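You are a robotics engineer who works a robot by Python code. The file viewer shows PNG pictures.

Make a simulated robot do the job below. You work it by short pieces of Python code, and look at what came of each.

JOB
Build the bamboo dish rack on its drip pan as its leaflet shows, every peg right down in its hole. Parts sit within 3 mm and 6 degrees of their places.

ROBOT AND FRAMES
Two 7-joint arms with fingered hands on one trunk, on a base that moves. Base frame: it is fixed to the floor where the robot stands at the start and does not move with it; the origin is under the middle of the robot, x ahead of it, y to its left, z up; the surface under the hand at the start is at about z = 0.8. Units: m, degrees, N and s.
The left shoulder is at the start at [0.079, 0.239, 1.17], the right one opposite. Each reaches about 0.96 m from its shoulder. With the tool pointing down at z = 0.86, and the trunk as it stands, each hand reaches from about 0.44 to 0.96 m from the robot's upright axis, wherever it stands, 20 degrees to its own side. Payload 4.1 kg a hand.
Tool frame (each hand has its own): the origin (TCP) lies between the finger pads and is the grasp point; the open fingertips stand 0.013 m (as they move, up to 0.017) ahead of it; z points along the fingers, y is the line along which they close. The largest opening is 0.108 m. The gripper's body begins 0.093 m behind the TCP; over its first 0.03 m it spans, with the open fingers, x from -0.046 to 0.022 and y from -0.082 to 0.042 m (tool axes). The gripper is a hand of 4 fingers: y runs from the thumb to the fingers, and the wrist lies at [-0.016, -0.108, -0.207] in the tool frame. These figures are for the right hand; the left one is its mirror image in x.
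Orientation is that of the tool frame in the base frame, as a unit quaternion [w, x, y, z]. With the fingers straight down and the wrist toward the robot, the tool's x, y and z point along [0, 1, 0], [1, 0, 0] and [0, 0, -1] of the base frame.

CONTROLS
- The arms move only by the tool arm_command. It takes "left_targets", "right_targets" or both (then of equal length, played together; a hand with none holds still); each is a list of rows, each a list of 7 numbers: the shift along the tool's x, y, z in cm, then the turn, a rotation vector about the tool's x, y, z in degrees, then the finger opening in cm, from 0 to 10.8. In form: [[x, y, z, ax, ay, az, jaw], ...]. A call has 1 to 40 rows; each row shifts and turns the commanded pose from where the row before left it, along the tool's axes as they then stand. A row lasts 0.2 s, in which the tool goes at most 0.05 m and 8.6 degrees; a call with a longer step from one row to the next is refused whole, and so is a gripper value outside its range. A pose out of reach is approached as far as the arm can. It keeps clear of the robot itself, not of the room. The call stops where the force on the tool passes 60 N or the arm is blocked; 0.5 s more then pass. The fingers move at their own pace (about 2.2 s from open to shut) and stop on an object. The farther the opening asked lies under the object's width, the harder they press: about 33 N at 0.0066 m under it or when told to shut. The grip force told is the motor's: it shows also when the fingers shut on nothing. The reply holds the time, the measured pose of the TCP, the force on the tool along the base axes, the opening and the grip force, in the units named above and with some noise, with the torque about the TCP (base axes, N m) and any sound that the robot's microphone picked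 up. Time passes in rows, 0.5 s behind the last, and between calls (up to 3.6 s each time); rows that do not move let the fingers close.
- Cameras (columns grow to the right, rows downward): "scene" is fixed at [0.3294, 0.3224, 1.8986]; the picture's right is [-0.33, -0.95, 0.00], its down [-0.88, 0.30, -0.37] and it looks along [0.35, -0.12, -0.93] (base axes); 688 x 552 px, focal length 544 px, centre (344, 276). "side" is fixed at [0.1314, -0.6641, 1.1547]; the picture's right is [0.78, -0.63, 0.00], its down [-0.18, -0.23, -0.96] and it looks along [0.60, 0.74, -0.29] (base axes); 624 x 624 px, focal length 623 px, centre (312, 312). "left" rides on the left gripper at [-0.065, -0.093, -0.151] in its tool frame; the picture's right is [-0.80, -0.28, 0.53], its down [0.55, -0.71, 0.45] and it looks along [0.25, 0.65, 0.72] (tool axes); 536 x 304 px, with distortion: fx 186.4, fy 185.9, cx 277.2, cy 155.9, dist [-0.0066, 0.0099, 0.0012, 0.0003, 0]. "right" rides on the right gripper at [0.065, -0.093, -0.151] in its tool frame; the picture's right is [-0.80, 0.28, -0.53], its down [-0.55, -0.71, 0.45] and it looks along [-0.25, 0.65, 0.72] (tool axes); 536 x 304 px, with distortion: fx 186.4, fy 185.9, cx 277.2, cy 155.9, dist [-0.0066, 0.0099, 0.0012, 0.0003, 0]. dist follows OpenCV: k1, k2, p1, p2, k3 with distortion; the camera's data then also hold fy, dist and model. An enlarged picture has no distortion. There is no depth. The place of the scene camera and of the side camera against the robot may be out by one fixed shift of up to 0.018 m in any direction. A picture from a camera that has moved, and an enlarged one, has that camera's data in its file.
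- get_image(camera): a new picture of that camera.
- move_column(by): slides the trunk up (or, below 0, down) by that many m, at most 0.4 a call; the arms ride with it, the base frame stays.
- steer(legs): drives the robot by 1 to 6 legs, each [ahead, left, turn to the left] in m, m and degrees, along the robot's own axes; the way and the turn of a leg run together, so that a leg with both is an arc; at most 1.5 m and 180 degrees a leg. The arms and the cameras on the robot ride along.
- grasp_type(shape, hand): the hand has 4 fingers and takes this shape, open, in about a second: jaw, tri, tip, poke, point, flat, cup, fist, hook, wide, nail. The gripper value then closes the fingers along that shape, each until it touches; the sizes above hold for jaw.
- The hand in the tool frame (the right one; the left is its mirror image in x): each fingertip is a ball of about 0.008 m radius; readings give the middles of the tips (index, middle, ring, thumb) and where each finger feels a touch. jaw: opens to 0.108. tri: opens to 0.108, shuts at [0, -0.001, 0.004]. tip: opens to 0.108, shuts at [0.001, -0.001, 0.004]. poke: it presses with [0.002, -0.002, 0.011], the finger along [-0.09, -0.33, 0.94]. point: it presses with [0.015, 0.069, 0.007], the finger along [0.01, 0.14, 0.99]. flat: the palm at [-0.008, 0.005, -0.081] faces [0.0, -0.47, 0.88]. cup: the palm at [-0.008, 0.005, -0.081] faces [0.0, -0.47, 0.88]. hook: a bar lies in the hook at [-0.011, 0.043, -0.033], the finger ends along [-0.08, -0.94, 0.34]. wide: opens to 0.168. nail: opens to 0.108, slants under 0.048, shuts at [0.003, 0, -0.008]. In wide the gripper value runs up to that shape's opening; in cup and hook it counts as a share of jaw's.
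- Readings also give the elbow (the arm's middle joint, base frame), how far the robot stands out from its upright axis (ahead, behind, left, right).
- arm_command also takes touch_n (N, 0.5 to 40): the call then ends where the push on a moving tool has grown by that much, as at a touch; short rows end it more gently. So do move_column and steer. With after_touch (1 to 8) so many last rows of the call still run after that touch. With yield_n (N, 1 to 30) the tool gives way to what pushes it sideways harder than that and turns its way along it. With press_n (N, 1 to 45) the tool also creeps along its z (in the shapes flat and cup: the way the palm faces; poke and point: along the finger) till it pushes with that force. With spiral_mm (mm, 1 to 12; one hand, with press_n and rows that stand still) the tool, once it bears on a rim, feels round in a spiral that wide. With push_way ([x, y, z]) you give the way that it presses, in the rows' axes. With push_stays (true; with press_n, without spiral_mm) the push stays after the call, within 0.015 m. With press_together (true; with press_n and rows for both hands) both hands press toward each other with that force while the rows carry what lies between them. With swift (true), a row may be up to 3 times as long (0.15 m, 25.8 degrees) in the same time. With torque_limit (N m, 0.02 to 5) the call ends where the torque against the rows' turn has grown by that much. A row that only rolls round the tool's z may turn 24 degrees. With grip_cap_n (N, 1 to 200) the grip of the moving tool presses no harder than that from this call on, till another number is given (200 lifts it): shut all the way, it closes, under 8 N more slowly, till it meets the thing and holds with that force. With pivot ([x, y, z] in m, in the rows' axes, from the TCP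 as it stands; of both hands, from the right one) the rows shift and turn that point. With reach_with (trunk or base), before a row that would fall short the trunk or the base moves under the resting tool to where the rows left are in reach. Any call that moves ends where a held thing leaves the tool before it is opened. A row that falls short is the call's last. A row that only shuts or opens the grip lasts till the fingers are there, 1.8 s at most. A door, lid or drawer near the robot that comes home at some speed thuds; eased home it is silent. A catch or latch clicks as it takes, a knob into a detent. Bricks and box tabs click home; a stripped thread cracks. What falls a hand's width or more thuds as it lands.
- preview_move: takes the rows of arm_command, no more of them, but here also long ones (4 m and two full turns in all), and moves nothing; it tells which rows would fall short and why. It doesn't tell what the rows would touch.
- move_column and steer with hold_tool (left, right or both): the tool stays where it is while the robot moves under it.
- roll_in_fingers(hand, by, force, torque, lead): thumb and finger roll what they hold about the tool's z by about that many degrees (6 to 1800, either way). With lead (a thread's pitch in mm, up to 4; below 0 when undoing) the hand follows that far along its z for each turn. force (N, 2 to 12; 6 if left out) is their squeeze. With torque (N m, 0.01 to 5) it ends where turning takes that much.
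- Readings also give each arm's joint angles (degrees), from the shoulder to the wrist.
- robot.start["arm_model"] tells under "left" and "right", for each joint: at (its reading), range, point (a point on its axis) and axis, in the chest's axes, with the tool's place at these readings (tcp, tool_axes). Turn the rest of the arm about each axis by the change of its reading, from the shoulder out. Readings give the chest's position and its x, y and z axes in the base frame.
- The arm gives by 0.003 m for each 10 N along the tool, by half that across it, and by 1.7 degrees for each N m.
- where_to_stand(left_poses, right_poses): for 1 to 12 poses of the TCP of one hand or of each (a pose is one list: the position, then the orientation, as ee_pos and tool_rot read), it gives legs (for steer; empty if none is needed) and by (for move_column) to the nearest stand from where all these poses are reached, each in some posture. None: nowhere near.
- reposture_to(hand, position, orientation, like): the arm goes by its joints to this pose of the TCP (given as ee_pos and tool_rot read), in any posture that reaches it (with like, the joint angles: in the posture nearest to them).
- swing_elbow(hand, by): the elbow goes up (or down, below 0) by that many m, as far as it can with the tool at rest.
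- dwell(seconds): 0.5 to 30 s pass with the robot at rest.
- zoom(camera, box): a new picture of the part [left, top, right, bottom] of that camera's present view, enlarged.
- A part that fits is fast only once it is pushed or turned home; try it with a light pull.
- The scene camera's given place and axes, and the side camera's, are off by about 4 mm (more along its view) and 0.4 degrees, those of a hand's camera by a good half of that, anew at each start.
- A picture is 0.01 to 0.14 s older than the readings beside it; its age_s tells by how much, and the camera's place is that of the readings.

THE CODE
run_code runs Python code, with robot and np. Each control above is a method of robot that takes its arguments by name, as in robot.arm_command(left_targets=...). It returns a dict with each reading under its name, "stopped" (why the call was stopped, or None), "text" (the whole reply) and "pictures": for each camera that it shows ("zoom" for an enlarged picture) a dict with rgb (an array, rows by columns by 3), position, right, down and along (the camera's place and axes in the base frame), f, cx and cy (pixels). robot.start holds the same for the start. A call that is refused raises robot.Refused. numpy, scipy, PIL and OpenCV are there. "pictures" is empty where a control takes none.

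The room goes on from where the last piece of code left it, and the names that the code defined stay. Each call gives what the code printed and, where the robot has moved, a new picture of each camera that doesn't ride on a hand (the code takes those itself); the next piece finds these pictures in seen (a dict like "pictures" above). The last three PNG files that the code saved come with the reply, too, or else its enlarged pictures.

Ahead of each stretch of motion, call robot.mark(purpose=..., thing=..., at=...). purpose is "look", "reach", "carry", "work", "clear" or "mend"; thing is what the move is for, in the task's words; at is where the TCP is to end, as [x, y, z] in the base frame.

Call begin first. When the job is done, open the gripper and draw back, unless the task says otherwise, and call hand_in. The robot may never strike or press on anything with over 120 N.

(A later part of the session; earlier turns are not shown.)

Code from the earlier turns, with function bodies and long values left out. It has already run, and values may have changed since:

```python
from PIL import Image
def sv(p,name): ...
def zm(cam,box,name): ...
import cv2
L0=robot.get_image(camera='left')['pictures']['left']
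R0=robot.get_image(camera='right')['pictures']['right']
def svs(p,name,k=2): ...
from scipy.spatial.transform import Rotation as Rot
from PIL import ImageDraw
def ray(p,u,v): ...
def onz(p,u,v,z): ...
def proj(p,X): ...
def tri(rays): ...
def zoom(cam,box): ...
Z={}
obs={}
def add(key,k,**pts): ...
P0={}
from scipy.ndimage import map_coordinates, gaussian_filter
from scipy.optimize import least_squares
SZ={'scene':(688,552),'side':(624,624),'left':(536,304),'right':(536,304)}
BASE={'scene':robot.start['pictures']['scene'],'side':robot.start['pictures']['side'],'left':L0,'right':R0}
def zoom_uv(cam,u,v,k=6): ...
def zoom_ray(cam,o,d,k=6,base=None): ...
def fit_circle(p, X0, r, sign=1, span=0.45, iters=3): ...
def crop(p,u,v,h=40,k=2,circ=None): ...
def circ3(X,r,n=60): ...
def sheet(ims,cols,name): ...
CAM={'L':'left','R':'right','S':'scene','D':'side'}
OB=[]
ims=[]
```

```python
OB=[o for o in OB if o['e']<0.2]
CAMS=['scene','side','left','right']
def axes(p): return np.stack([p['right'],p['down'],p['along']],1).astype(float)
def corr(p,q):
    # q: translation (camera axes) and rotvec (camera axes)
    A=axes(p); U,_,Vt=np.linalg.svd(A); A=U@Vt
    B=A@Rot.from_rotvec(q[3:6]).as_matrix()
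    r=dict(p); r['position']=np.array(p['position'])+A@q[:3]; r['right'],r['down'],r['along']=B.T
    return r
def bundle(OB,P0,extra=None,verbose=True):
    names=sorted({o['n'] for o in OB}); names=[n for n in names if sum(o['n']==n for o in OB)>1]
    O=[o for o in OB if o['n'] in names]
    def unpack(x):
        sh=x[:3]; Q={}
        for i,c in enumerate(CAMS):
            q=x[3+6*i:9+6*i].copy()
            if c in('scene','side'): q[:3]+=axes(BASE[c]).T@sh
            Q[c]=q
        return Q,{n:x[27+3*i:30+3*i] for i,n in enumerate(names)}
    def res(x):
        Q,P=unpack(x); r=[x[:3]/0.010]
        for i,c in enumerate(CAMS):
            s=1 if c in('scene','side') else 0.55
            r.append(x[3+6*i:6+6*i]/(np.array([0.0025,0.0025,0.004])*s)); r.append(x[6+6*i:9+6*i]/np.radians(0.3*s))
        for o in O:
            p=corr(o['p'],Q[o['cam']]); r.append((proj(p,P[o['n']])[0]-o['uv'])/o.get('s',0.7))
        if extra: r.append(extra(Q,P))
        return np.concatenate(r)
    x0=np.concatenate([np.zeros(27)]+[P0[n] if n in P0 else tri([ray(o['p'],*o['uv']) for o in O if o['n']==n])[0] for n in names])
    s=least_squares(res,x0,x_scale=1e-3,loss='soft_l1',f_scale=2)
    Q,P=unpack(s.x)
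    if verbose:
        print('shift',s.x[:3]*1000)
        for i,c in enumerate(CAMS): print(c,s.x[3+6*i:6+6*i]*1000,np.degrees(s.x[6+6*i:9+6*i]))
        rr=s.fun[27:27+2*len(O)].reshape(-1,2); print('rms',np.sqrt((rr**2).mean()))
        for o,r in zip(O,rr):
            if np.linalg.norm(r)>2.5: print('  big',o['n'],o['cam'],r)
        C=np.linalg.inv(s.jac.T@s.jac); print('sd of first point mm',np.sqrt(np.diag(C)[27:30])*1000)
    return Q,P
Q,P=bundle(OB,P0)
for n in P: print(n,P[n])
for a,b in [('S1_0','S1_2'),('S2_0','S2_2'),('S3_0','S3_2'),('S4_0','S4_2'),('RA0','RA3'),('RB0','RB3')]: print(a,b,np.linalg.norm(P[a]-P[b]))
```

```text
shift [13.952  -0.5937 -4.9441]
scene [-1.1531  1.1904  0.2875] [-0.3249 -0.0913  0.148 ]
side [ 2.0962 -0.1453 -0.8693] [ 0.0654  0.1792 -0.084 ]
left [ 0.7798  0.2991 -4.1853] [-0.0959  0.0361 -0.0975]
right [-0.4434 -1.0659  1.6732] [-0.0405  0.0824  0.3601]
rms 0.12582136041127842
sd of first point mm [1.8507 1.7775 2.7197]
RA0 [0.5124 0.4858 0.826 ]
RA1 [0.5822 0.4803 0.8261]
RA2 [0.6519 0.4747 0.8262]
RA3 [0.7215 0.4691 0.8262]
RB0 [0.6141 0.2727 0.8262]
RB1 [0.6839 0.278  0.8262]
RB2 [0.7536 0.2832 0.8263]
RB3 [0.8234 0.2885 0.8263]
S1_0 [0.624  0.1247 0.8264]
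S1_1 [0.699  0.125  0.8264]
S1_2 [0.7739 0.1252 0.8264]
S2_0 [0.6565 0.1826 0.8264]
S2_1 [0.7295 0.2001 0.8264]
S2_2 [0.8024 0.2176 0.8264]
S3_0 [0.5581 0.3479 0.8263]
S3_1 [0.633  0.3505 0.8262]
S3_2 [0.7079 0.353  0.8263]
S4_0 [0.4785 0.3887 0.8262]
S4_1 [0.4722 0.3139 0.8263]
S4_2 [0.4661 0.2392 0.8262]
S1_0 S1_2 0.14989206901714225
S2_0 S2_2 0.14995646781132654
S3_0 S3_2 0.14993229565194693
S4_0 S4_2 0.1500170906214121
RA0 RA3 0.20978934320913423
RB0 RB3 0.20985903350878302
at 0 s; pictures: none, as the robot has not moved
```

```python
def C(p,cam): return corr(p,Q[cam])
CUR=dict(BASE)
def zat(cam,X,k=6):
    b=C(CUR[cam],cam); u,v=proj(b,X)[0]
    return C(zoom_uv(cam,u,v,k),cam)
Dc=C(BASE['side'],'side'); Sc=C(BASE['scene'],'scene')
br={}
for n,(u,v) in dict(NL=(241,378),FL=(322,353),NR=(381,455),FR=(466,413),ring=(452,445)).items():
    br[n]=onz(Dc,u,v,0.808); print(n,br[n])
B={}
for n in br: B[n]=zat('side',br[n])
for n in ['NL','FL']: B['s'+n]=zat('scene',br[n])
def cc(p,X,h=150,k=2):
    u,v=proj(p,X)[0]; return p,u,v
sv(B['NL'],'a.png'); sv(B['FL'],'b.png'); sv(B['NR'],'c.png')
```

```text
NL [0.5786 0.0192 0.808 ]
FL [0.73   0.0236 0.808 ]
NR [ 0.5806 -0.2526  0.808 ]
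FR [ 0.7342 -0.2468  0.808 ]
ring [ 0.6573 -0.2867  0.808 ]
at 0 s; pictures: a.png, b.png, c.png
```

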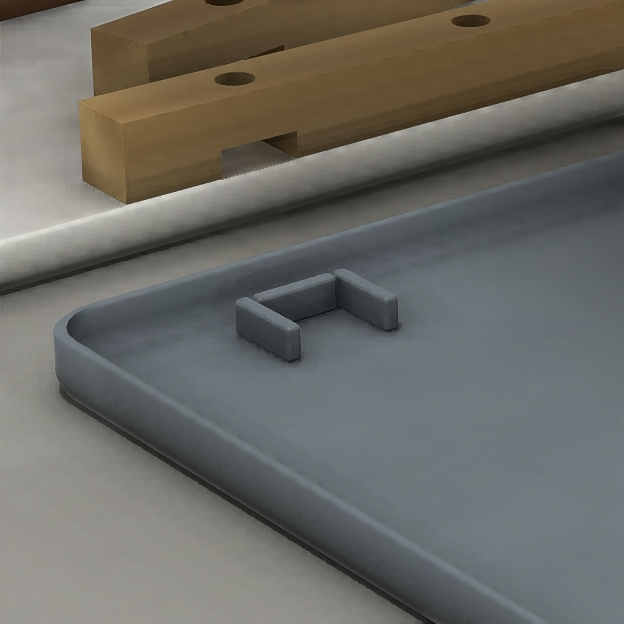

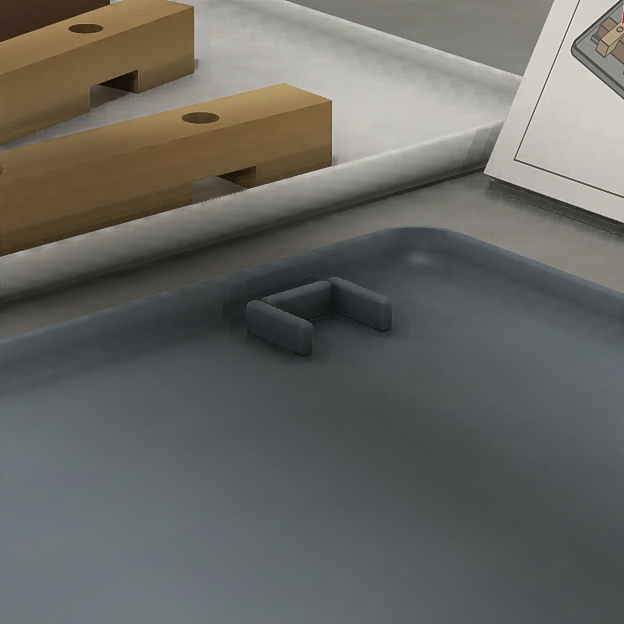

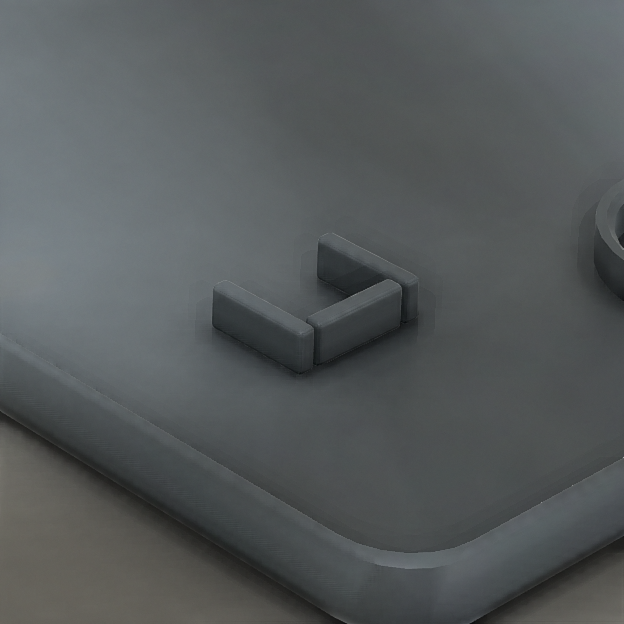

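```python
sv(B['FR'],'a.png'); sv(B['sNL'],'b.png'); sv(B['sFL'],'c.png')
```

```text
at 0 s; pictures: a.png, b.png, c.png
```

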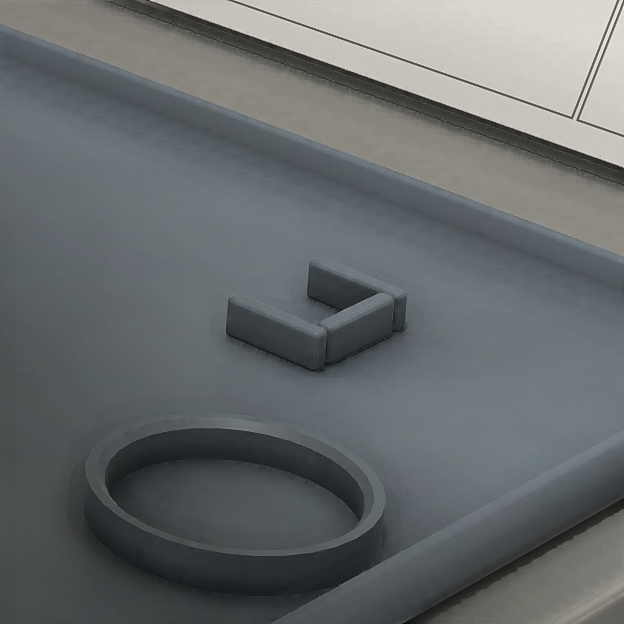

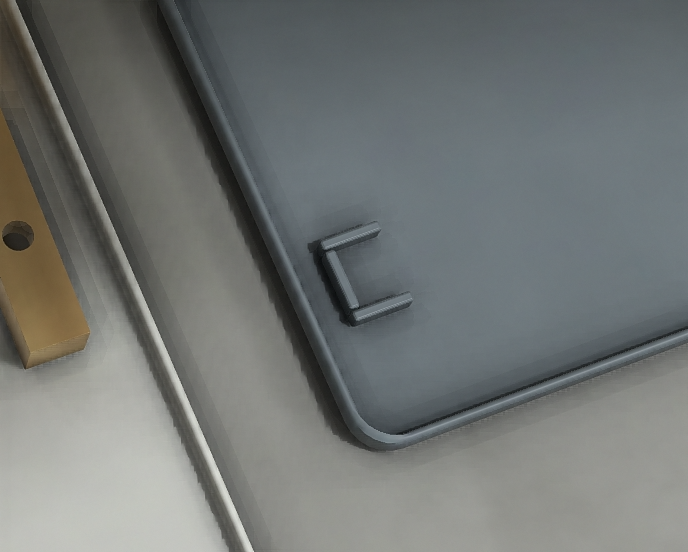

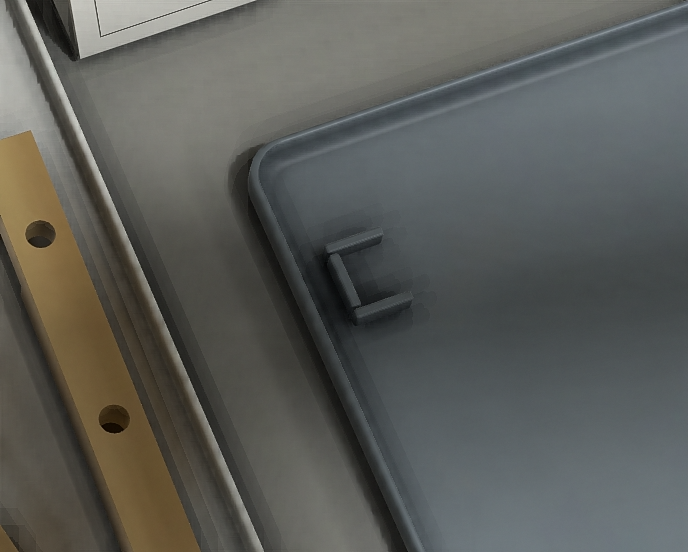

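```python
def t2(*a):
    X,r=tri([ray(p,u,v) for p,u,v in a]); return X,np.round(np.array(r)*1000,2)
for nm,a,b in [('NL near L',(245,300),(356,315)),('NL near R',(293,327),(410,298)),('NL far L',(341,272),(324,243)),('NL far R',(391,297),(377,227))]:
    print(nm,*t2((B['NL'],*a),(B['sNL'],*b)))
for nm,a,b in [('FL near L',(254,302),(358,313)),('FL near R',(305,323),(410,297)),('FL far L',(336,279),(329,247)),('FL far R',(385,299),(380,233))]:
    print(nm,*t2((B['FL'],*a),(B['sFL'],*b)))
# slat S1 corners
print('S1 top near right',*t2((B['NL'],125,123),(B['sNL'],90,333)))
print('S1 top near left',*t2((B['NL'],80,101),(B['sNL'],30,351)))
print('S1 bottom near right',*t2((B['NL'],126,203),(B['sNL'],84,350)))
print('S1 top far right',*t2((B['FL'],332,100),(B['sFL'],31,131)))
E={}
E['d']=zat('side',P['RB0']); E['s']=zat('scene',P['RB0']); E['d2']=zat('side',P['RB3']); E['s2']=zat('scene',P['RB3'])
sv(E['d'],'a.png'); sv(E['s'],'b.png'); sv(E['s2'],'c.png')
```

```text
NL near L [0.5629 0.0231 0.8139] [0.09 0.09]
NL near R [0.5627 0.003  0.8138] [0.41 0.41]
NL far L [0.59   0.0235 0.8138] [0.26 0.26]
NL far R [0.5899 0.0036 0.8137] [0.38 0.38]
FL near L [0.7125 0.0259 0.8142] [0.05 0.05]
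FL near R [0.7123 0.0058 0.8144] [0.32 0.32]
FL far L [0.74  0.026 0.814] [0.11 0.11]
FL far R [0.7393 0.0064 0.8142] [0.44 0.44]
S1 top near right [0.5844 0.1138 0.8262] [0.48 0.48]
S1 top near left [0.5846 0.1355 0.8262] [0.15 0.15]
S1 bottom near right [0.584  0.1139 0.8049] [0.18 0.18]
S1 top far right [0.8136 0.1144 0.8265] [0.15 0.15]
at 0 s; pictures: a.png, b.png, c.png
```

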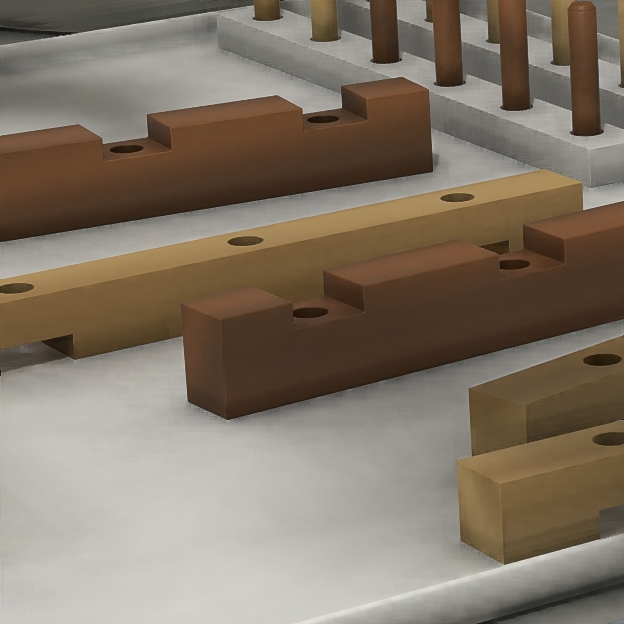

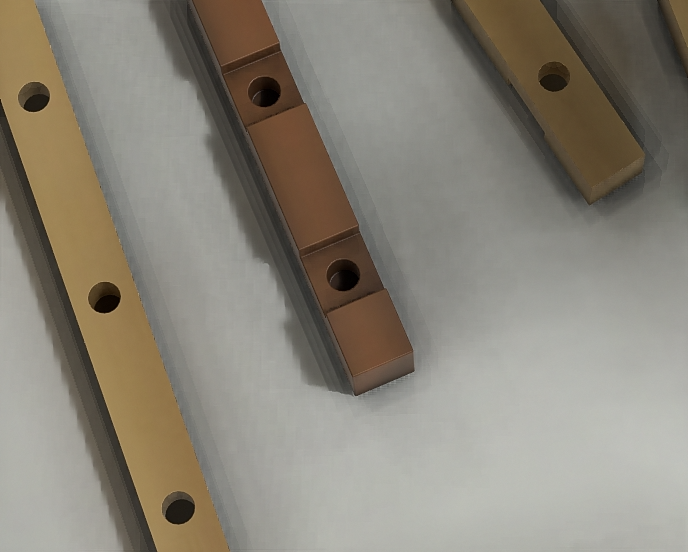

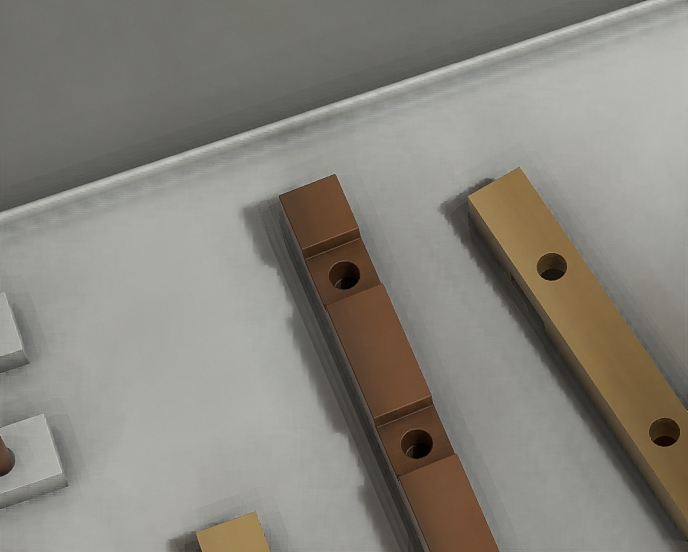

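```python
for nm,a,b in [('top near left',(181,304),(351,375)),('top near right',(222,320),(413,351)),('bot near right',(228,419),(415,371)),('bot near left',(188,402),(355,396)),
  ('notch0 near right top',(292,304),(387,289)),('notch0 far right top',(363,285),(358,227)),('notch0 far right bot',(364,311),(359,234)),('notch0 far left top',(324,271),(299,250))]:
    print(nm,*t2((E['d'],*a),(E['s'],*b)))
print(onz(E['s2'],279,195,0.834),onz(E['s2'],335,174,0.834))
zb=0.8139
for nm,k,uv in [('NR near L','NR',(222,284)),('NR near R','NR',(305,330)),('NR far L','NR',(327,236)),('NR far R','NR',(409,277)),('NR end a','NR',(321,317)),('NR end b','NR',(393,283)),
   ('FR near L','FR',(236,298)),('FR near R','FR',(318,331)),('FR far L','FR',(316,261)),('FR far R','FR',(399,291)),('FR end a','FR',(328,323)),('FR end b','FR',(386,296)),
   ('NL end a','NL',(261,296)),('NL end b','NL',(329,277))]:
    print(nm,onz(B[k],*uv,zb))
for nm,uv in [('ring outer L',(84,470)),('ring outer R',(386,500)),('in L',(105,472)),('in R',(365,498)),('in far',(225,428)),('in near',(245,550))]:
    print(nm,onz(B['FR'],*uv,zb))
G={}
G['d']=zat('side',[0.80,0.55,0.86]); G['s1']=zat('scene',[0.80,0.47,0.86]); G['s2']=zat('scene',[0.78,0.62,0.86])
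sv(G['d'],'a.png'); sv(G['s1'],'b.png'); sv(G['s2'],'c.png')
```

```text
top near left [0.5793 0.2813 0.8336] [0.28 0.28]
top near right [0.5806 0.2594 0.8339] [0.18 0.18]
bot near right [0.5803 0.2592 0.8049] [0.09 0.09]
bot near left [0.5788 0.2811 0.8044] [0.03 0.03]
notch0 near right top [0.603  0.2609 0.8339] [0. 0.]
notch0 far right top [0.6263 0.2632 0.8344] [0.26 0.26]
notch0 far right bot [0.6261 0.2632 0.8266] [0.33 0.33]
notch0 far left top [0.6252 0.2843 0.8338] [0.06 0.06]
[0.8577 0.3018 0.834 ] [0.8591 0.2805 0.834 ]
NR near L [ 0.5676 -0.2427  0.8139]
NR near R [ 0.5678 -0.2633  0.8139]
NR far L [ 0.5947 -0.2422  0.8139]
NR far R [ 0.5954 -0.262   0.8139]
NR end a [ 0.5731 -0.2619  0.8139]
NR end b [ 0.5916 -0.2617  0.8139]
FR near L [ 0.7172 -0.2403  0.8139]
FR near R [ 0.718  -0.2601  0.8139]
FR far L [ 0.744  -0.2397  0.8139]
FR far R [ 0.7457 -0.2592  0.8139]
FR end a [ 0.7225 -0.2591  0.8139]
FR end b [ 0.7417 -0.2589  0.8139]
NL end a [0.5671 0.0227 0.8139]
NL end b [0.5856 0.0225 0.8139]
ring outer L [ 0.6379 -0.2684  0.8139]
ring outer R [ 0.6721 -0.3104  0.8139]
in L [ 0.6403 -0.2714  0.8139]
in R [ 0.6697 -0.3076  0.8139]
in far [ 0.6712 -0.2744  0.8139]
in near [ 0.6377 -0.3057  0.8139]
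at 0 s; pictures: a.png, b.png, c.png
```

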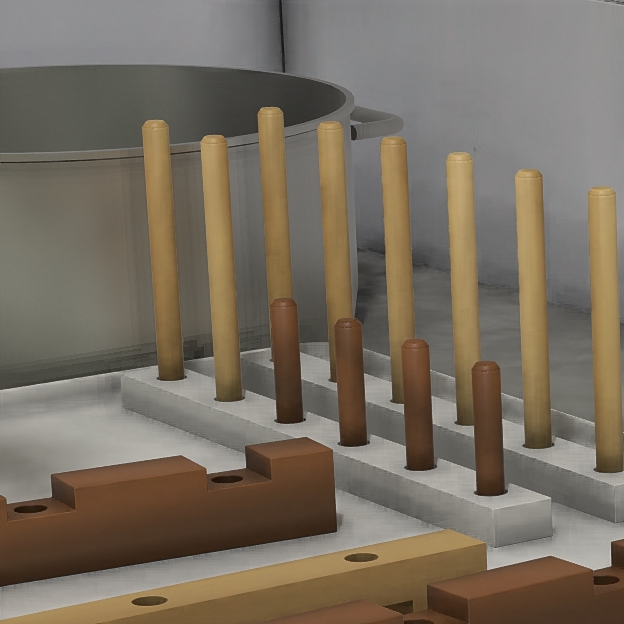

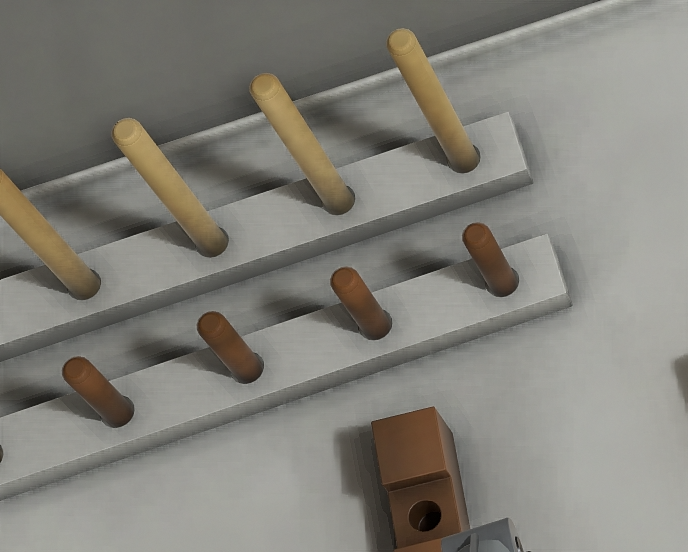

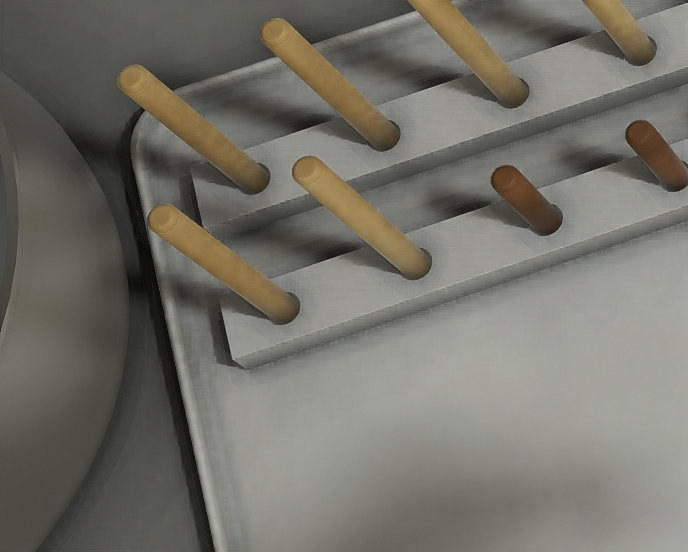

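```python
PEG={}
for nm,a,k,b in [('B0',(602,190),'s1',(401,40)),('B1',(528,172),'s1',(263,85)),('B2',(459,154),'s1',(126,130)),('B4',(330,123),'s2',(274,29)),('B5',(270,109),'s2',(131,76)),
                 ('F0',(486,363),'s1',(476,234)),('F1',(415,341),'s1',(344,278)),('F2',(348,320),'s1',(211,323)),('F3',(283,300),'s1',(77,368)),('F4',(214,137),'s2',(306,168)),('F5',(155,122),'s2',(162,216))]:
    X,r=t2((G['d'],*a),(G[k],*b)); PEG[nm]=X; print(nm,X,r)
for nm,a,k,b in [('B0',(610,469),'s1',(464,157)),('B1',(538,445),'s1',(339,198)),('F0',(491,492),'s1',(503,281)),('F1',(421,467),'s1',(376,323)),('F3',(290,420),'s1',(118,412)),('F4',(230,399),'s2',(415,264)),('F5',(171,377),'s2',(284,308)),('holder corner',(551,497),'s1',(549,235)),('holder c2',(495,509),'s1',(568,291))]:
    X,r=t2((G['d'],*a),(G[k],*b)); print('foot',nm,X,r)
print('long dia',np.linalg.norm(onz(G['s1'],389,45,0.915)-onz(G['s1'],416,38,0.915)))
K={}
K['d']=zat('side',[0.5,0.55,0.86]); K['s']=zat('scene',[0.5,0.55,0.88]); K['l']=zat('left',[0.5,0.55,0.88],3)
sv(K['d'],'a.png'); sv(K['s'],'b.png'); svs(K['l'],'c.png')
```

```text
B0 [0.8488 0.4245 0.9187] [0.13 0.13]
B1 [0.8478 0.471  0.9188] [0.19 0.19]
B2 [0.8466 0.5165 0.9193] [0.09 0.09]
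B4 [0.845  0.6085 0.9193] [0.35 0.35]
B5 [0.8442 0.6548 0.919 ] [0.28 0.28]
F0 [0.7988 0.4236 0.8643] [0.02 0.02]
F1 [0.7978 0.4696 0.8642] [0.08 0.08]
F2 [0.7969 0.5154 0.8642] [0.01 0.01]
F3 [0.7956 0.5612 0.8643] [0.23 0.23]
F4 [0.7951 0.6076 0.919 ] [0.1 0.1]
F5 [0.794  0.6534 0.919 ] [0.19 0.19]
foot B0 [0.8489 0.4248 0.8184] [0.18 0.18]
foot B1 [0.8479 0.4707 0.8185] [0.38 0.38]
foot F0 [0.7987 0.4236 0.8184] [0.04 0.04]
foot F1 [0.798  0.4695 0.8183] [0.17 0.17]
foot F3 [0.7957 0.5616 0.8183] [0.06 0.06]
foot F4 [0.7951 0.608  0.8179] [0.08 0.08]
foot F5 [0.7937 0.6535 0.8186] [0.16 0.16]
foot holder corner [0.8104 0.4037 0.8187] [0.25 0.25]
foot holder c2 [0.7876 0.4029 0.8185] [0.01 0.01]
long dia 0.009026519620927168
at 0 s; pictures: a.png, b.png, c.png
```

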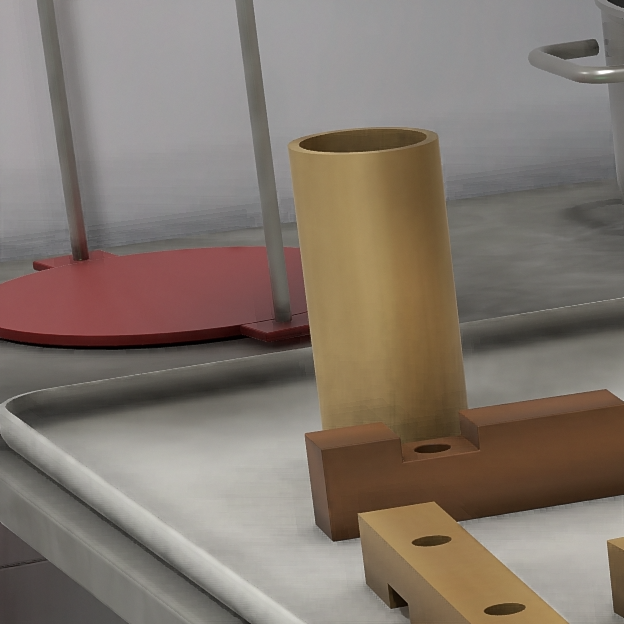

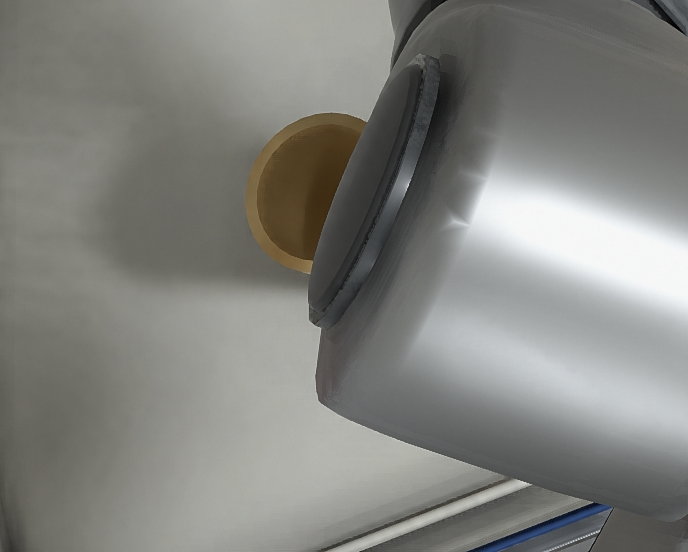

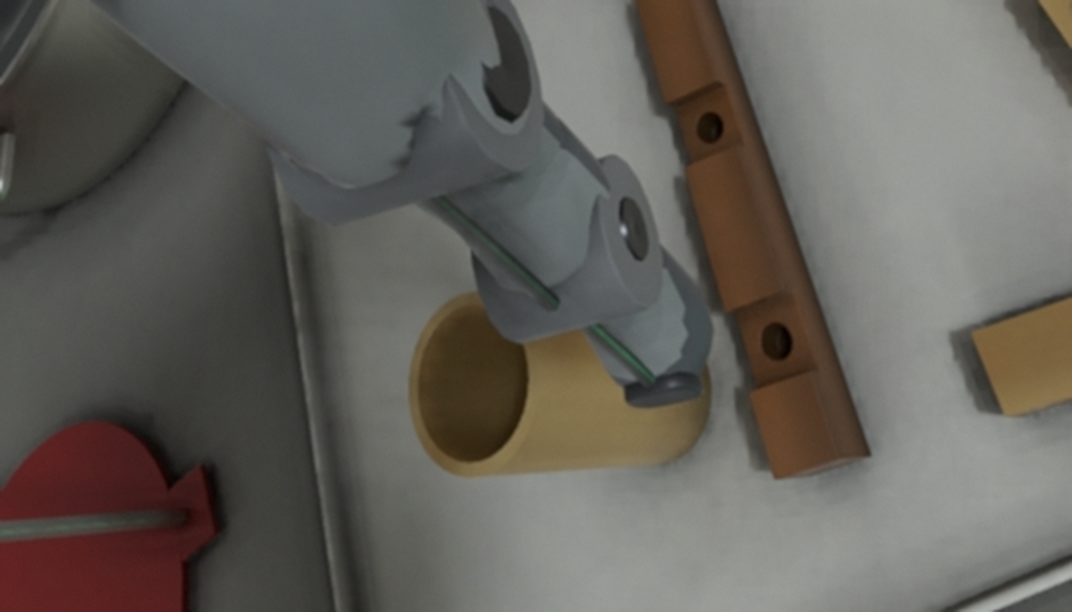

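```python
print('cup',*t2((K['d'],363,140),(K['l'],235,192),(K['s'],329,193)))
print('cup dia',np.linalg.norm(onz(K['d'],288,146,0.914)-onz(K['d'],438,134,0.914)))
AM=robot.start['arm_model']
def fk(hand,q,chest=None,all_=False):
    m=AM[hand]; R=np.eye(3); t=np.zeros(3); pts=[]
    for i in range(7):
        a=np.array(m['axis'][i]);a=a/np.linalg.norm(a); p=np.array(m['point'][i])
        pts.append(R@p+t)
        Ri=Rot.from_rotvec(a*np.radians(q[i]-m['at'][i])).as_matrix()
        t=t+R@(p-Ri@p); R=R@Ri
    c=np.array(robot.start['chest position']) if chest is None else chest
    X=R@np.array(m['tcp'])+t+c; A=R@np.array(m['tool_axes']).T
    return (X,A,np.array(pts)+c) if all_ else (X,A)
def Ryaw(yaw):  # tool pointing down, y_tool at heading yaw
    c,s=np.cos(np.radians(yaw)),np.sin(np.radians(yaw))
    return np.array([[-s,c,0],[c,s,0],[0,0,-1]]).T
def quat(A):
    x,y,z,w=Rot.from_matrix(A).as_quat(); return [w,x,y,z]
def mat(q): return Rot.from_quat([q[1],q[2],q[3],q[0]]).as_matrix()
def ik(hand,X,A,q0=None,chest=None):
    m=AM[hand]; q0=np.array(m['at'] if q0 is None else q0,float); lo,hi=np.array(m['range']).T
    def r(q):
        x,a=fk(hand,q,chest); return np.concatenate([(x-X)*1000,Rot.from_matrix(a@A.T).as_rotvec()*300,(q-q0)*0.003])
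    s=least_squares(r,np.clip(q0,lo+2.1,hi-2.1),bounds=(lo+2,hi-2)); return s.x,np.linalg.norm(s.fun[:6])
X,A,pts=fk('left',AM['left']['at'],all_=True); print(X,pts)
tests=[('RA',[0.617,0.477,0.83],[-94]),('RB',[0.719,0.28,0.83],[-86]),('near',[0.579,-0.12,0.83],[1]),('far',[0.729,-0.117,0.83],[1]),('slatR',[0.656,-0.223,0.845],[-89]),('S4',[0.472,0.314,0.825],[-5]),
 ('B5',[0.844,0.655,0.91],[0,30,-45,-90]),('F3',[0.796,0.561,0.86],[0,30,-45,-90]),('hFR',[0.73,-0.222,0.93],[0,-45,-90]),('cup',[0.657,-0.29,0.89],[0,-45,-90])]
for n,X,ys in tests:
    for y in ys:
        q,e=ik('left',np.array(X),Ryaw(y)); print(n,y,np.round(q),round(e,1))
p=zm('side',[140,0,330,190],'a.png'); p=zm('side',[0,30,170,200],'b.png')
```

```text
cup [0.519  0.5413 0.9149] [0.52 1.09 0.81]
cup dia 0.044900158021091444
[0.5322 0.4087 1.0619] [[0.0695 0.1662 1.1684]
 [0.0782 0.2393 1.1702]
 [0.1079 0.3432 1.1313]
 [0.2054 0.5829 1.0547]
 [0.2806 0.53   1.1155]
 [0.4228 0.4245 1.2682]
 [0.4561 0.4246 1.2245]]
RA -94 [  38.   48.   -4.   67.   84. -108.  -85.] 0.0
RB -86 [ 49.  33. -16.  65.  77. -94. -66.] 0.0
near 1 [  48.    3.  -61.   97.    8. -102.   76.] 0.0
far 1 [ 60.   1. -54.  66.  16. -81.  66.] 0.0
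slatR -89 [ 66.  -5. -40.  56.  63. -72. -34.] 0.0
S4 -5 [  1.  49. -20. 140.  24. -83.  42.] 0.0
B5 0 [ 70.  51. -55.  21.  91. -48. -22.] 44.1
B5 30 [ 74.  49. -85.  21.  90. -43.  23.] 24.5
B5 -45 [ 68.  52. -33.  21.  91. -68. -70.] 103.2
B5 -90 [  70.   51.  -36.   21.   91.  -88. -108.] 164.4
F3 0 [ 50.  48. -21.  50.  55. -60.  -3.] 0.0
F3 30 [ 48.  46. -27.  56.  34. -65.  39.] 0.0
F3 -45 [ 65.  47. -32.  21.  91. -71. -69.] 34.4
F3 -90 [  68.   46.  -33.   21.   91.  -90. -106.] 96.5
hFR 0 [ 78. -10. -54.  49.  26. -81.  67.] 0.0
hFR -45 [ 74.  -4. -45.  56.  43. -68.  18.] 0.0
hFR -90 [ 91.  -7. -47.  21.  91. -68. -52.] 11.9
cup 0 [ 76. -18. -59.  49.  22. -83.  76.] 0.0
cup -45 [ 70. -10. -51.  60.  35. -68.  28.] 0.0
cup -90 [ 80. -14. -36.  35.  67. -69. -39.] 0.0
at 0 s; pictures: a.png, b.png
```

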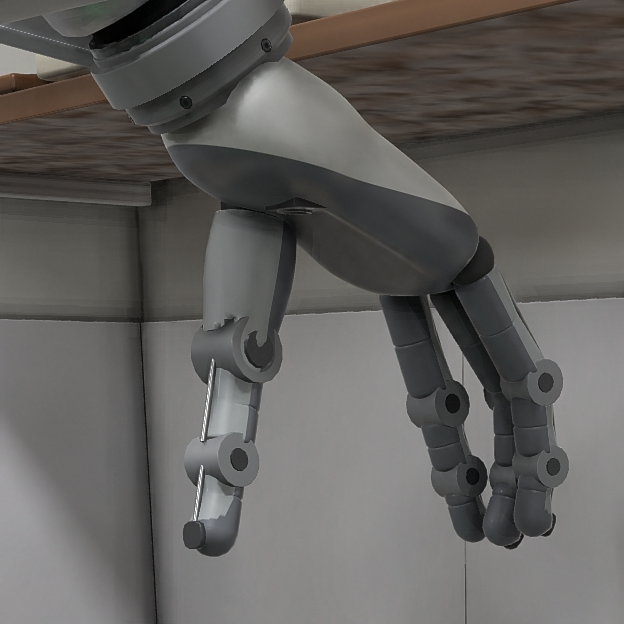

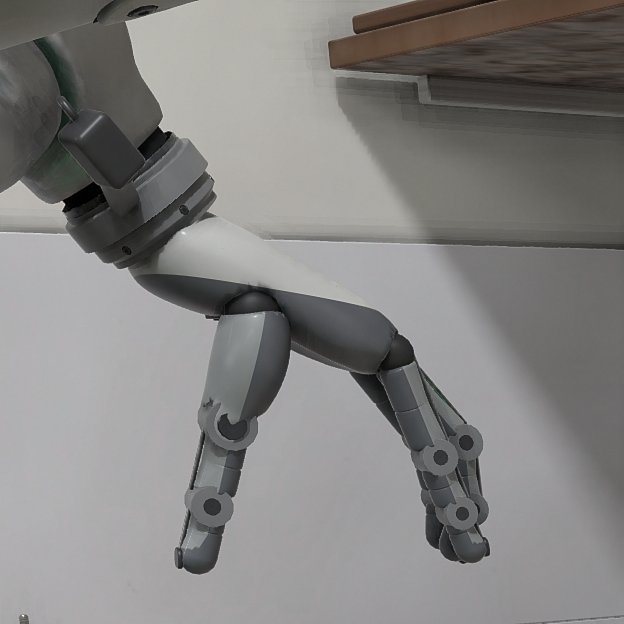

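```python
def plane(p,a,b):
    o,d1=ray(p,*a);_,d2=ray(p,*b); n=np.cross(d1,d2); return o,n/np.linalg.norm(n)
def ray_plane(p,uv,pl):
    o,d=ray(p,*uv); return o+d*((pl[0]-o)@pl[1])/(d@pl[1])
pl=plane(Sc,(0,205),(640,12))
print('shelf lower front edge',ray_plane(Dc,(91,49),pl),ray_plane(Dc,(260,21),pl))
print('leaflet corners',t2((Sc,374,226),(Dc,351,329)),t2((Sc,352,96),(Dc,416,175)),t2((Sc,541,170),(Dc,587,412)))
print('counter front',onz(Sc,440,413,0.80),onz(Sc,630,332,0.80),onz(Dc,345,566,0.80),onz(Dc,100,392,0.8))
print('base front at z .3,.25',[onz(Sc,u,v,z) for u,v in [(487,467),(420,492)] for z in(0.35,0.25)])
# tray rim near S1
pl=plane(B['sNL'],(12,0),(245,548))
print('tray rim top',ray_plane(B['NL'],(100,218),pl),ray_plane(B['NL'],(550,92),pl))
print('tray front rim',onz(Sc,400,420,0.812),onz(Sc,200,495,0.812))
print('pot',onz(Sc,85,300,0.90),t2((Sc,45,395),(Dc,97,237)))
r=robot.get_image(camera='left'); print(r.keys()); 
xs=np.array([robot.get_image(camera='side')['left_ee_pos'] for i in range(6)]); print(xs)
print(robot.where_to_stand(left_poses=[[0.844,0.655,0.91]+quat(Ryaw(0)),[0.73,-0.222,0.96]+quat(Ryaw(0)),[0.657,-0.29,0.9]+quat(Ryaw(0))]))
```

```text
shelf lower front edge [0.7716 0.9643 1.3211] [0.7945 0.2661 1.3106]
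leaflet corners (array([0.8434, 0.0819, 0.8077]), array([0.91, 0.91])) (array([0.9957, 0.0839, 1.062 ]), array([1.19, 1.19])) (array([ 0.8538, -0.3373,  0.806 ]), array([1.75, 1.75]))
counter front [0.4185 0.1003 0.8   ] [ 0.4414 -0.3359  0.8   ] [ 0.4398 -0.351   0.8   ] [0.4139 0.1143 0.8   ]
base front at z .3,.25 [array([ 0.2779, -0.0554,  0.35  ]), array([ 0.2737, -0.08  ,  0.25  ]), array([0.2788, 0.1374, 0.35  ]), array([0.2746, 0.1254, 0.25  ])]
tray rim top [0.5638 0.0906 0.8131] [0.7019 0.093  0.8141]
tray front rim [0.4308 0.181  0.812 ] [0.4258 0.5784 0.812 ]
pot [0.8334 0.6858 0.9   ] (array([0.6776, 0.7892, 0.8883]), array([1.15, 1.15]))
dict_keys(['stopped', 'text', 'taken', 'pictures'])
Traceback (most recent call last):
  File "code17", line 17, in <module>
    xs=np.array([robot.get_image(camera='side')['left_ee_pos'] for i in range(6)]); print(xs)
                 ~~~~~~~~~~~~~~~~~~~~~~~~~~~~~~^^^^^^^^^^^^^^^
KeyError: 'left_ee_pos'
at 0 s; pictures: none, as the robot has not moved
```

```python
from scipy.spatial.transform import Slerp
ST={'r':robot.start}
CMD={h:[np.array(robot.start[h+'_ee_pos'],float),Ryaw(0),10.8] for h in('left','right')}
def meas(h='left',r=None):
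    r=r or ST['r']; return np.array(r[h+'_ee_pos'],float),mat(r[h+'_tool_rot'])
def yawof(A): return np.degrees(np.arctan2(A[1,1],A[0,1]))
def dense(h,wps,blend=0.03):
    p0,A0,j0=CMD[h]; Ps=[p0]+[np.array(w[0],float) for w in wps]; As=[A0]+[Ryaw(w[1]) if np.isscalar(w[1]) else w[1] for w in wps]
    Js=[j0]
    for w in wps: Js.append(w[2] if len(w)>2 and w[2] is not None else Js[-1])
    n=len(Ps); L=[np.linalg.norm(Ps[i+1]-Ps[i]) for i in range(n-1)]
    t=np.linspace(0,n-1,200*(n-1)+1)
    pos=np.stack([np.interp(t,range(n),np.array(Ps)[:,k]) for k in range(3)],1)
    for i in range(1,n-1):
        b=wps[i-1][3] if len(wps[i-1])>3 else blend
        if min(L[i-1],L[i])<1e-6 or b<=0: continue
        a=min(b/L[i-1],0.5); c=min(b/L[i],0.5)
        Pa=Ps[i]+(Ps[i-1]-Ps[i])*a; Pc=Ps[i]+(Ps[i+1]-Ps[i])*c
        m=(t>=i-a)&(t<=i+c); s=np.where(t[m]<i,0.5*(t[m]-(i-a))/a,0.5+0.5*(t[m]-i)/c)[:,None]
        pos[m]=(1-s)**2*Pa+2*s*(1-s)*Ps[i]+s**2*Pc
    rot=Slerp(range(n),Rot.from_matrix(np.array(As)))(t); jaw=np.interp(t,range(n),Js)
    return pos,rot,jaw
def plan(h,wps,v=0.04,w=7.5,N=None,ramp=2.5,blend=0.03):
    pos,rot,jaw=dense(h,wps,blend)
    ds=np.maximum(np.linalg.norm(np.diff(pos,axis=0),axis=1)/v,np.degrees((rot[:-1].inv()*rot[1:]).magnitude())/w)
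    ds=np.maximum(ds,np.abs(np.diff(jaw))/1.6)+1e-9
    S=np.concatenate([[0],np.cumsum(ds)])
    if N is None: N=max(int(np.ceil(S[-1]+ramp)) if S[-1]>ramp else int(np.ceil(2*np.sqrt(S[-1]*ramp))),1)
    k=np.arange(N)+0.5; sp=np.minimum(1,np.minimum(k,N-k)/ramp); s=np.cumsum(sp)/sp.sum()*S[-1]
    f=np.interp(s,S,np.arange(len(S))); idx=np.arange(len(S))
    P_=np.stack([np.interp(f,idx,pos[:,k]) for k in range(3)],1); R_=Slerp(idx,rot)(np.clip(f,0,idx[-1])).as_matrix(); J_=np.interp(f,idx,jaw)
    return [(P_[i],R_[i],float(J_[i])) for i in range(N)]
def rows(h,poses):
    p,A,_=CMD[h]; out=[]
    for q,Bm,j in poses:
        out.append([float(x) for x in np.concatenate([A.T@(q-p)*100,np.degrees(Rot.from_matrix(A.T@Bm).as_rotvec()),[min(max(j,0),10.8)]])]); p,A=q,Bm
    return out
def rep(r,h='left'):
    p,A=meas(h,r); c=CMD[h]
    print(f"t={r['time']} stop={r['stopped']} {h} pos",p,'yaw %.2f'%yawof(A),'err mm',np.round((p-c[0])*1000,1),'deg',np.round(np.degrees(Rot.from_matrix(A@c[1].T).as_rotvec()),2),
          'F',r[h+'_contact_force'],'T',r[h+'_wrist_torque'],'w',r[h+'_gripper_width'],'ff',r[h+'_finger_force'])
    for l in r['text'].split('\n'):
        if any(k in l.lower() for k in('sound','touch','short','mean','spiral','sank','went')): print('   |',l)
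def run(left=None,right=None,**kw):
    a={}
    if left is not None: a['left_targets']=rows('left',left)
    if right is not None: a['right_targets']=rows('right',right)
    r=robot.arm_command(**a,**kw); ST['r']=r
    for h,ps in(('left',left),('right',right)):
        if ps is not None:
            CMD[h]=list(ps[-1]); rep(r,h)
            if r['stopped'] or any(k in kw for k in('press_n','yield_n')):
                p,A=meas(h,r); CMD[h]=[p,A,ps[-1][2]]
    return r
def prev(left=None,right=None):
    a={}
    if left is not None: a['left_targets']=rows('left',left)
    if right is not None: a['right_targets']=rows('right',right)
    print(robot.preview_move(**a)['text'])
def sim(h,poses,chest=None):
    q=np.array(ST['r'][h+'_joint angles'],float); mx=0
    for p,A,_ in poses:
        q,e=ik(h,p,A,q,chest); mx=max(mx,e)
    print(h,'end q',np.round(q),'max err',round(mx,1),'elbow',fk(h,q,chest,True)[2][3]); return q
cRB=(P['RB0']+P['RB3'])/2; d=P['RB3']-P['RB0']; yRB=np.degrees(np.arctan2(d[1],d[0]))-90
print(cRB,yRB)
pl_=plan('left',[([cRB[0]-0.02,cRB[1]+0.01,0.99],yRB+15,5.0),([cRB[0],cRB[1],0.885],yRB,4.2)],blend=0.07)
pr_=plan('right',[([0.60,-0.46,1.06],35)],N=len(pl_))
print(len(pl_)); prev(pl_,pr_); sim('left',pl_); sim('right',pr_)
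A=Ryaw(35); cam=dict(R0); T=Ryaw(0).T
for k in('right','down','along'): cam[k]=A@T@np.array(R0[k])
cam['position']=np.array([0.60,-0.46,1.06])+A@np.array([0.065,-0.093,-0.151])
print(proj(cam,np.array([[0.579,0.02,0.83],[0.729,0.02,0.83],[0.579,-0.26,0.83],[0.729,-0.26,0.83],[0.657,-0.29,0.82]])))
```

```text
[0.7188 0.2806 0.8262] -85.68423891851349
15
right hand would fall short: row 11, 12, 13, 14, 15 (row 11: joint 7 at its end (1 is at the shoulder); short by 0.034 m and 3.0 degrees; another posture of the arm reaches the last pose; with reach_with the robot looks for a place from which the rows are in reach)
left fingertips at the last pose, as now bent (base frame): [[0.713, 0.218, 0.881], [0.732, 0.218, 0.881], [0.75, 0.22, 0.885], [0.72, 0.341, 0.883]]
right fingertips at the last pose, as now bent (base frame): [[0.644, -0.419, 1.057], [0.656, -0.434, 1.057], [0.667, -0.449, 1.061], [0.554, -0.502, 1.059]]
left end q [ 53.  39. -22.  70.  86. -93. -60.] max err 0.0 elbow [0.3899 0.4233 1.0314]
right end q [  97.   98.  -99.  106.  -90.   42. -170.] max err 116.4 elbow [ 0.1836 -0.586   1.3069]
[[108.5751  37.309 ]
 [179.5817  46.8889]
 [157.5291 143.1865]
 [224.0794 130.2781]
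 [200.6301 148.9681]]
at 0 s; pictures: scene, side
```

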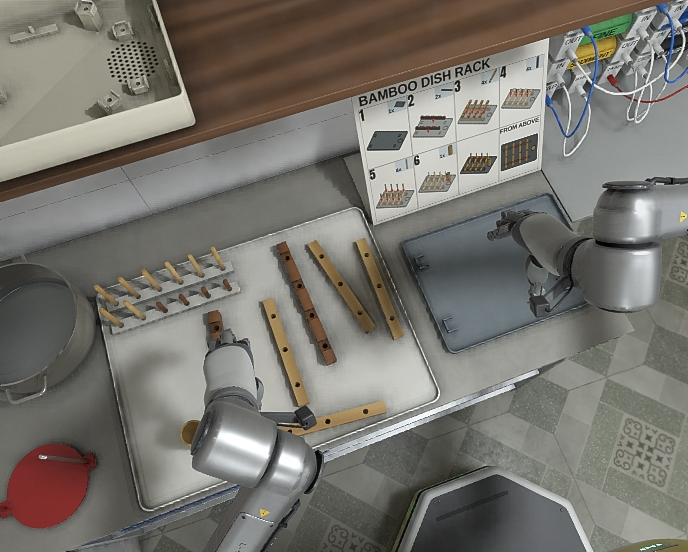

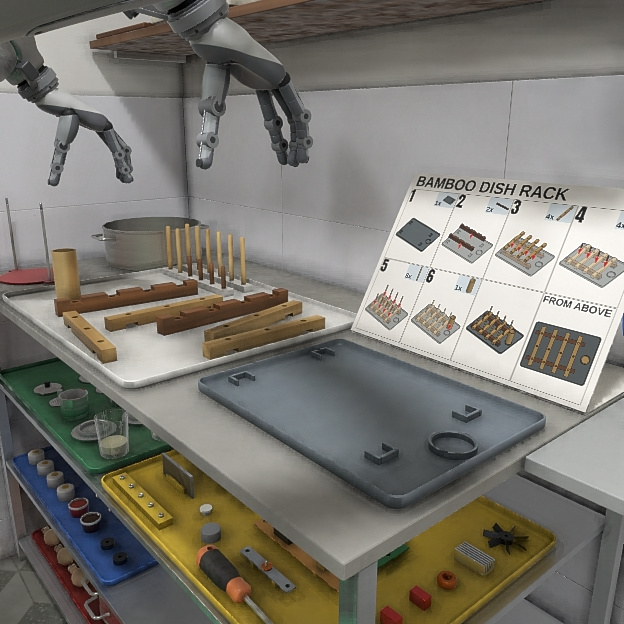

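```python
def handcam(h,p,A):
    b=BASE[h]; p0,A0=meas(h,robot.start); cam={k:v for k,v in b.items() if k!='rgb'}
    for k in('right','down','along'): cam[k]=A@A0.T@np.array(b[k])
    cam['position']=p+A@A0.T@(np.array(b['position'])-p0); return cam
pts=np.array([[0.579,0.02,0.83],[0.729,0.02,0.83],[0.579,-0.26,0.83],[0.729,-0.26,0.83],[0.657,-0.29,0.82],[0.729,-0.01,0.95],[0.579,-0.01,0.95]])
for X,yaw,roll,pitch in [([0.66,-0.42,1.08],0,20,0),([0.66,-0.42,1.08],0,30,0),([0.66,-0.42,1.08],10,25,0),([0.66,-0.42,1.08],10,25,15),([0.68,-0.42,1.08],15,20,15),([0.68,-0.42,1.08],20,25,25),([0.68,-0.42,1.08],0,35,20)]:
    A=Rot.from_euler('x',roll,degrees=True).as_matrix()@Rot.from_euler('y',-pitch,degrees=True).as_matrix()@Ryaw(yaw)
    pr_=plan('right',[(X,A)],N=15); print(X,yaw,roll,pitch); sim('right',pr_)
    cam=handcam('right',np.array(X),A); print(cam['position'],np.round(proj(cam,pts)).tolist())
    print(robot.preview_move(right_targets=rows('right',pr_))['text'].split('\n')[0])
```

```text
[0.66, -0.42, 1.08] 0 20 0
right end q [  56.   85.  -46.   80.  -75.   58. -167.] max err 0.0 elbow [ 0.2357 -0.5889  1.2098]
[ 0.5673 -0.4117  1.2461] [[-15.0, 209.0], [78.0, 149.0], [143.0, 265.0], [193.0, 193.0], [187.0, 230.0], [54.0, 111.0], [-102.0, 179.0]]
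every row is in reach
[0.66, -0.42, 1.08] 0 30 0
right end q [  46.   82.  -34.   77.  -69.   59. -170.] max err 0.0 elbow [ 0.2332 -0.5913  1.1733]
[ 0.5673 -0.4407  1.245 ] [[47.0, 231.0], [113.0, 174.0], [170.0, 276.0], [212.0, 205.0], [209.0, 241.0], [91.0, 143.0], [-9.0, 209.0]]
every row is in reach
[0.66, -0.42, 1.08] 10 25 0
right end q [  38.   70.   -8.   80.  -90.   74. -170.] max err 28.5 elbow [ 0.2551 -0.5737  1.1028]
[ 0.5575 -0.4417  1.239 ] [[46.0, 194.0], [121.0, 151.0], [153.0, 263.0], [209.0, 200.0], [198.0, 235.0], [107.0, 118.0], [2.0, 161.0]]
right hand would fall short: row 13, 14 (row 13: joint 7 at its end (1 is at the shoulder); short by 0.005 m and 0.0 degrees; another posture of the arm reaches the last pose; with reach_with the robot looks for a place from which the rows are in reach)
[0.66, -0.42, 1.08] 10 25 15
right end q [  27.   73.   -5.   89.  -90.   55. -170.] max err 11.1 elbow [ 0.2067 -0.5927  1.095 ]
[ 0.5213 -0.4283  1.2102] [[-66.0, 242.0], [71.0, 181.0], [107.0, 316.0], [183.0, 229.0], [169.0, 271.0], [64.0, 139.0], [-130.0, 191.0]]
right hand would fall short: row 15 (row 15: joint 7 at its end (1 is at the shoulder); short by 0.005 m and 1.0 degrees; another posture of the arm reaches the last pose; with reach_with the robot looks for a place from which the rows are in reach)
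[0.68, -0.42, 1.08] 15 20 15
right end q [  35.   79.  -18.   89.  -90.   48. -170.] max err 31.8 elbow [ 0.2159 -0.5962  1.1391]
[ 0.5377 -0.4251  1.2064] [[-107.0, 206.0], [60.0, 159.0], [68.0, 312.0], [168.0, 225.0], [146.0, 269.0], [58.0, 115.0], [-182.0, 143.0]]
right hand would fall short: row 13, 14, 15 (row 13: joint 7 at its end (1 is at the shoulder); short by 0.015 m and 1.0 degrees; another posture of the arm reaches the last pose; with reach_with the robot looks for a place from which the rows are in reach)
[0.68, -0.42, 1.08] 20 25 25
right end q [  27.   81.  -16.   95.  -90.   31. -170.] max err 38.9 elbow [ 0.1852 -0.6057  1.1349]
[ 0.5162 -0.4329  1.1763] [[-219.0, 245.0], [37.0, 184.0], [7.0, 372.0], [152.0, 253.0], [121.0, 307.0], [47.0, 136.0], [-265.0, 157.0]]
right hand would fall short: row 13, 14, 15 (row 13: joint 7 at its end (1 is at the shoulder); short by 0.027 m and 2.0 degrees; another posture of the arm reaches the last pose; with reach_with the robot looks for a place from which the rows are in reach)
[0.68, -0.42, 1.08] 0 35 20
right end q [  37.   89.  -38.   89.  -65.   26. -165.] max err 0.0 elbow [ 0.186  -0.6072  1.1869]
[ 0.5404 -0.4315  1.209 ] [[-122.0, 394.0], [55.0, 254.0], [131.0, 394.0], [191.0, 267.0], [189.0, 317.0], [30.0, 214.0], [-274.0, 381.0]]
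every row is in reach
at 0 s; pictures: scene, side
```

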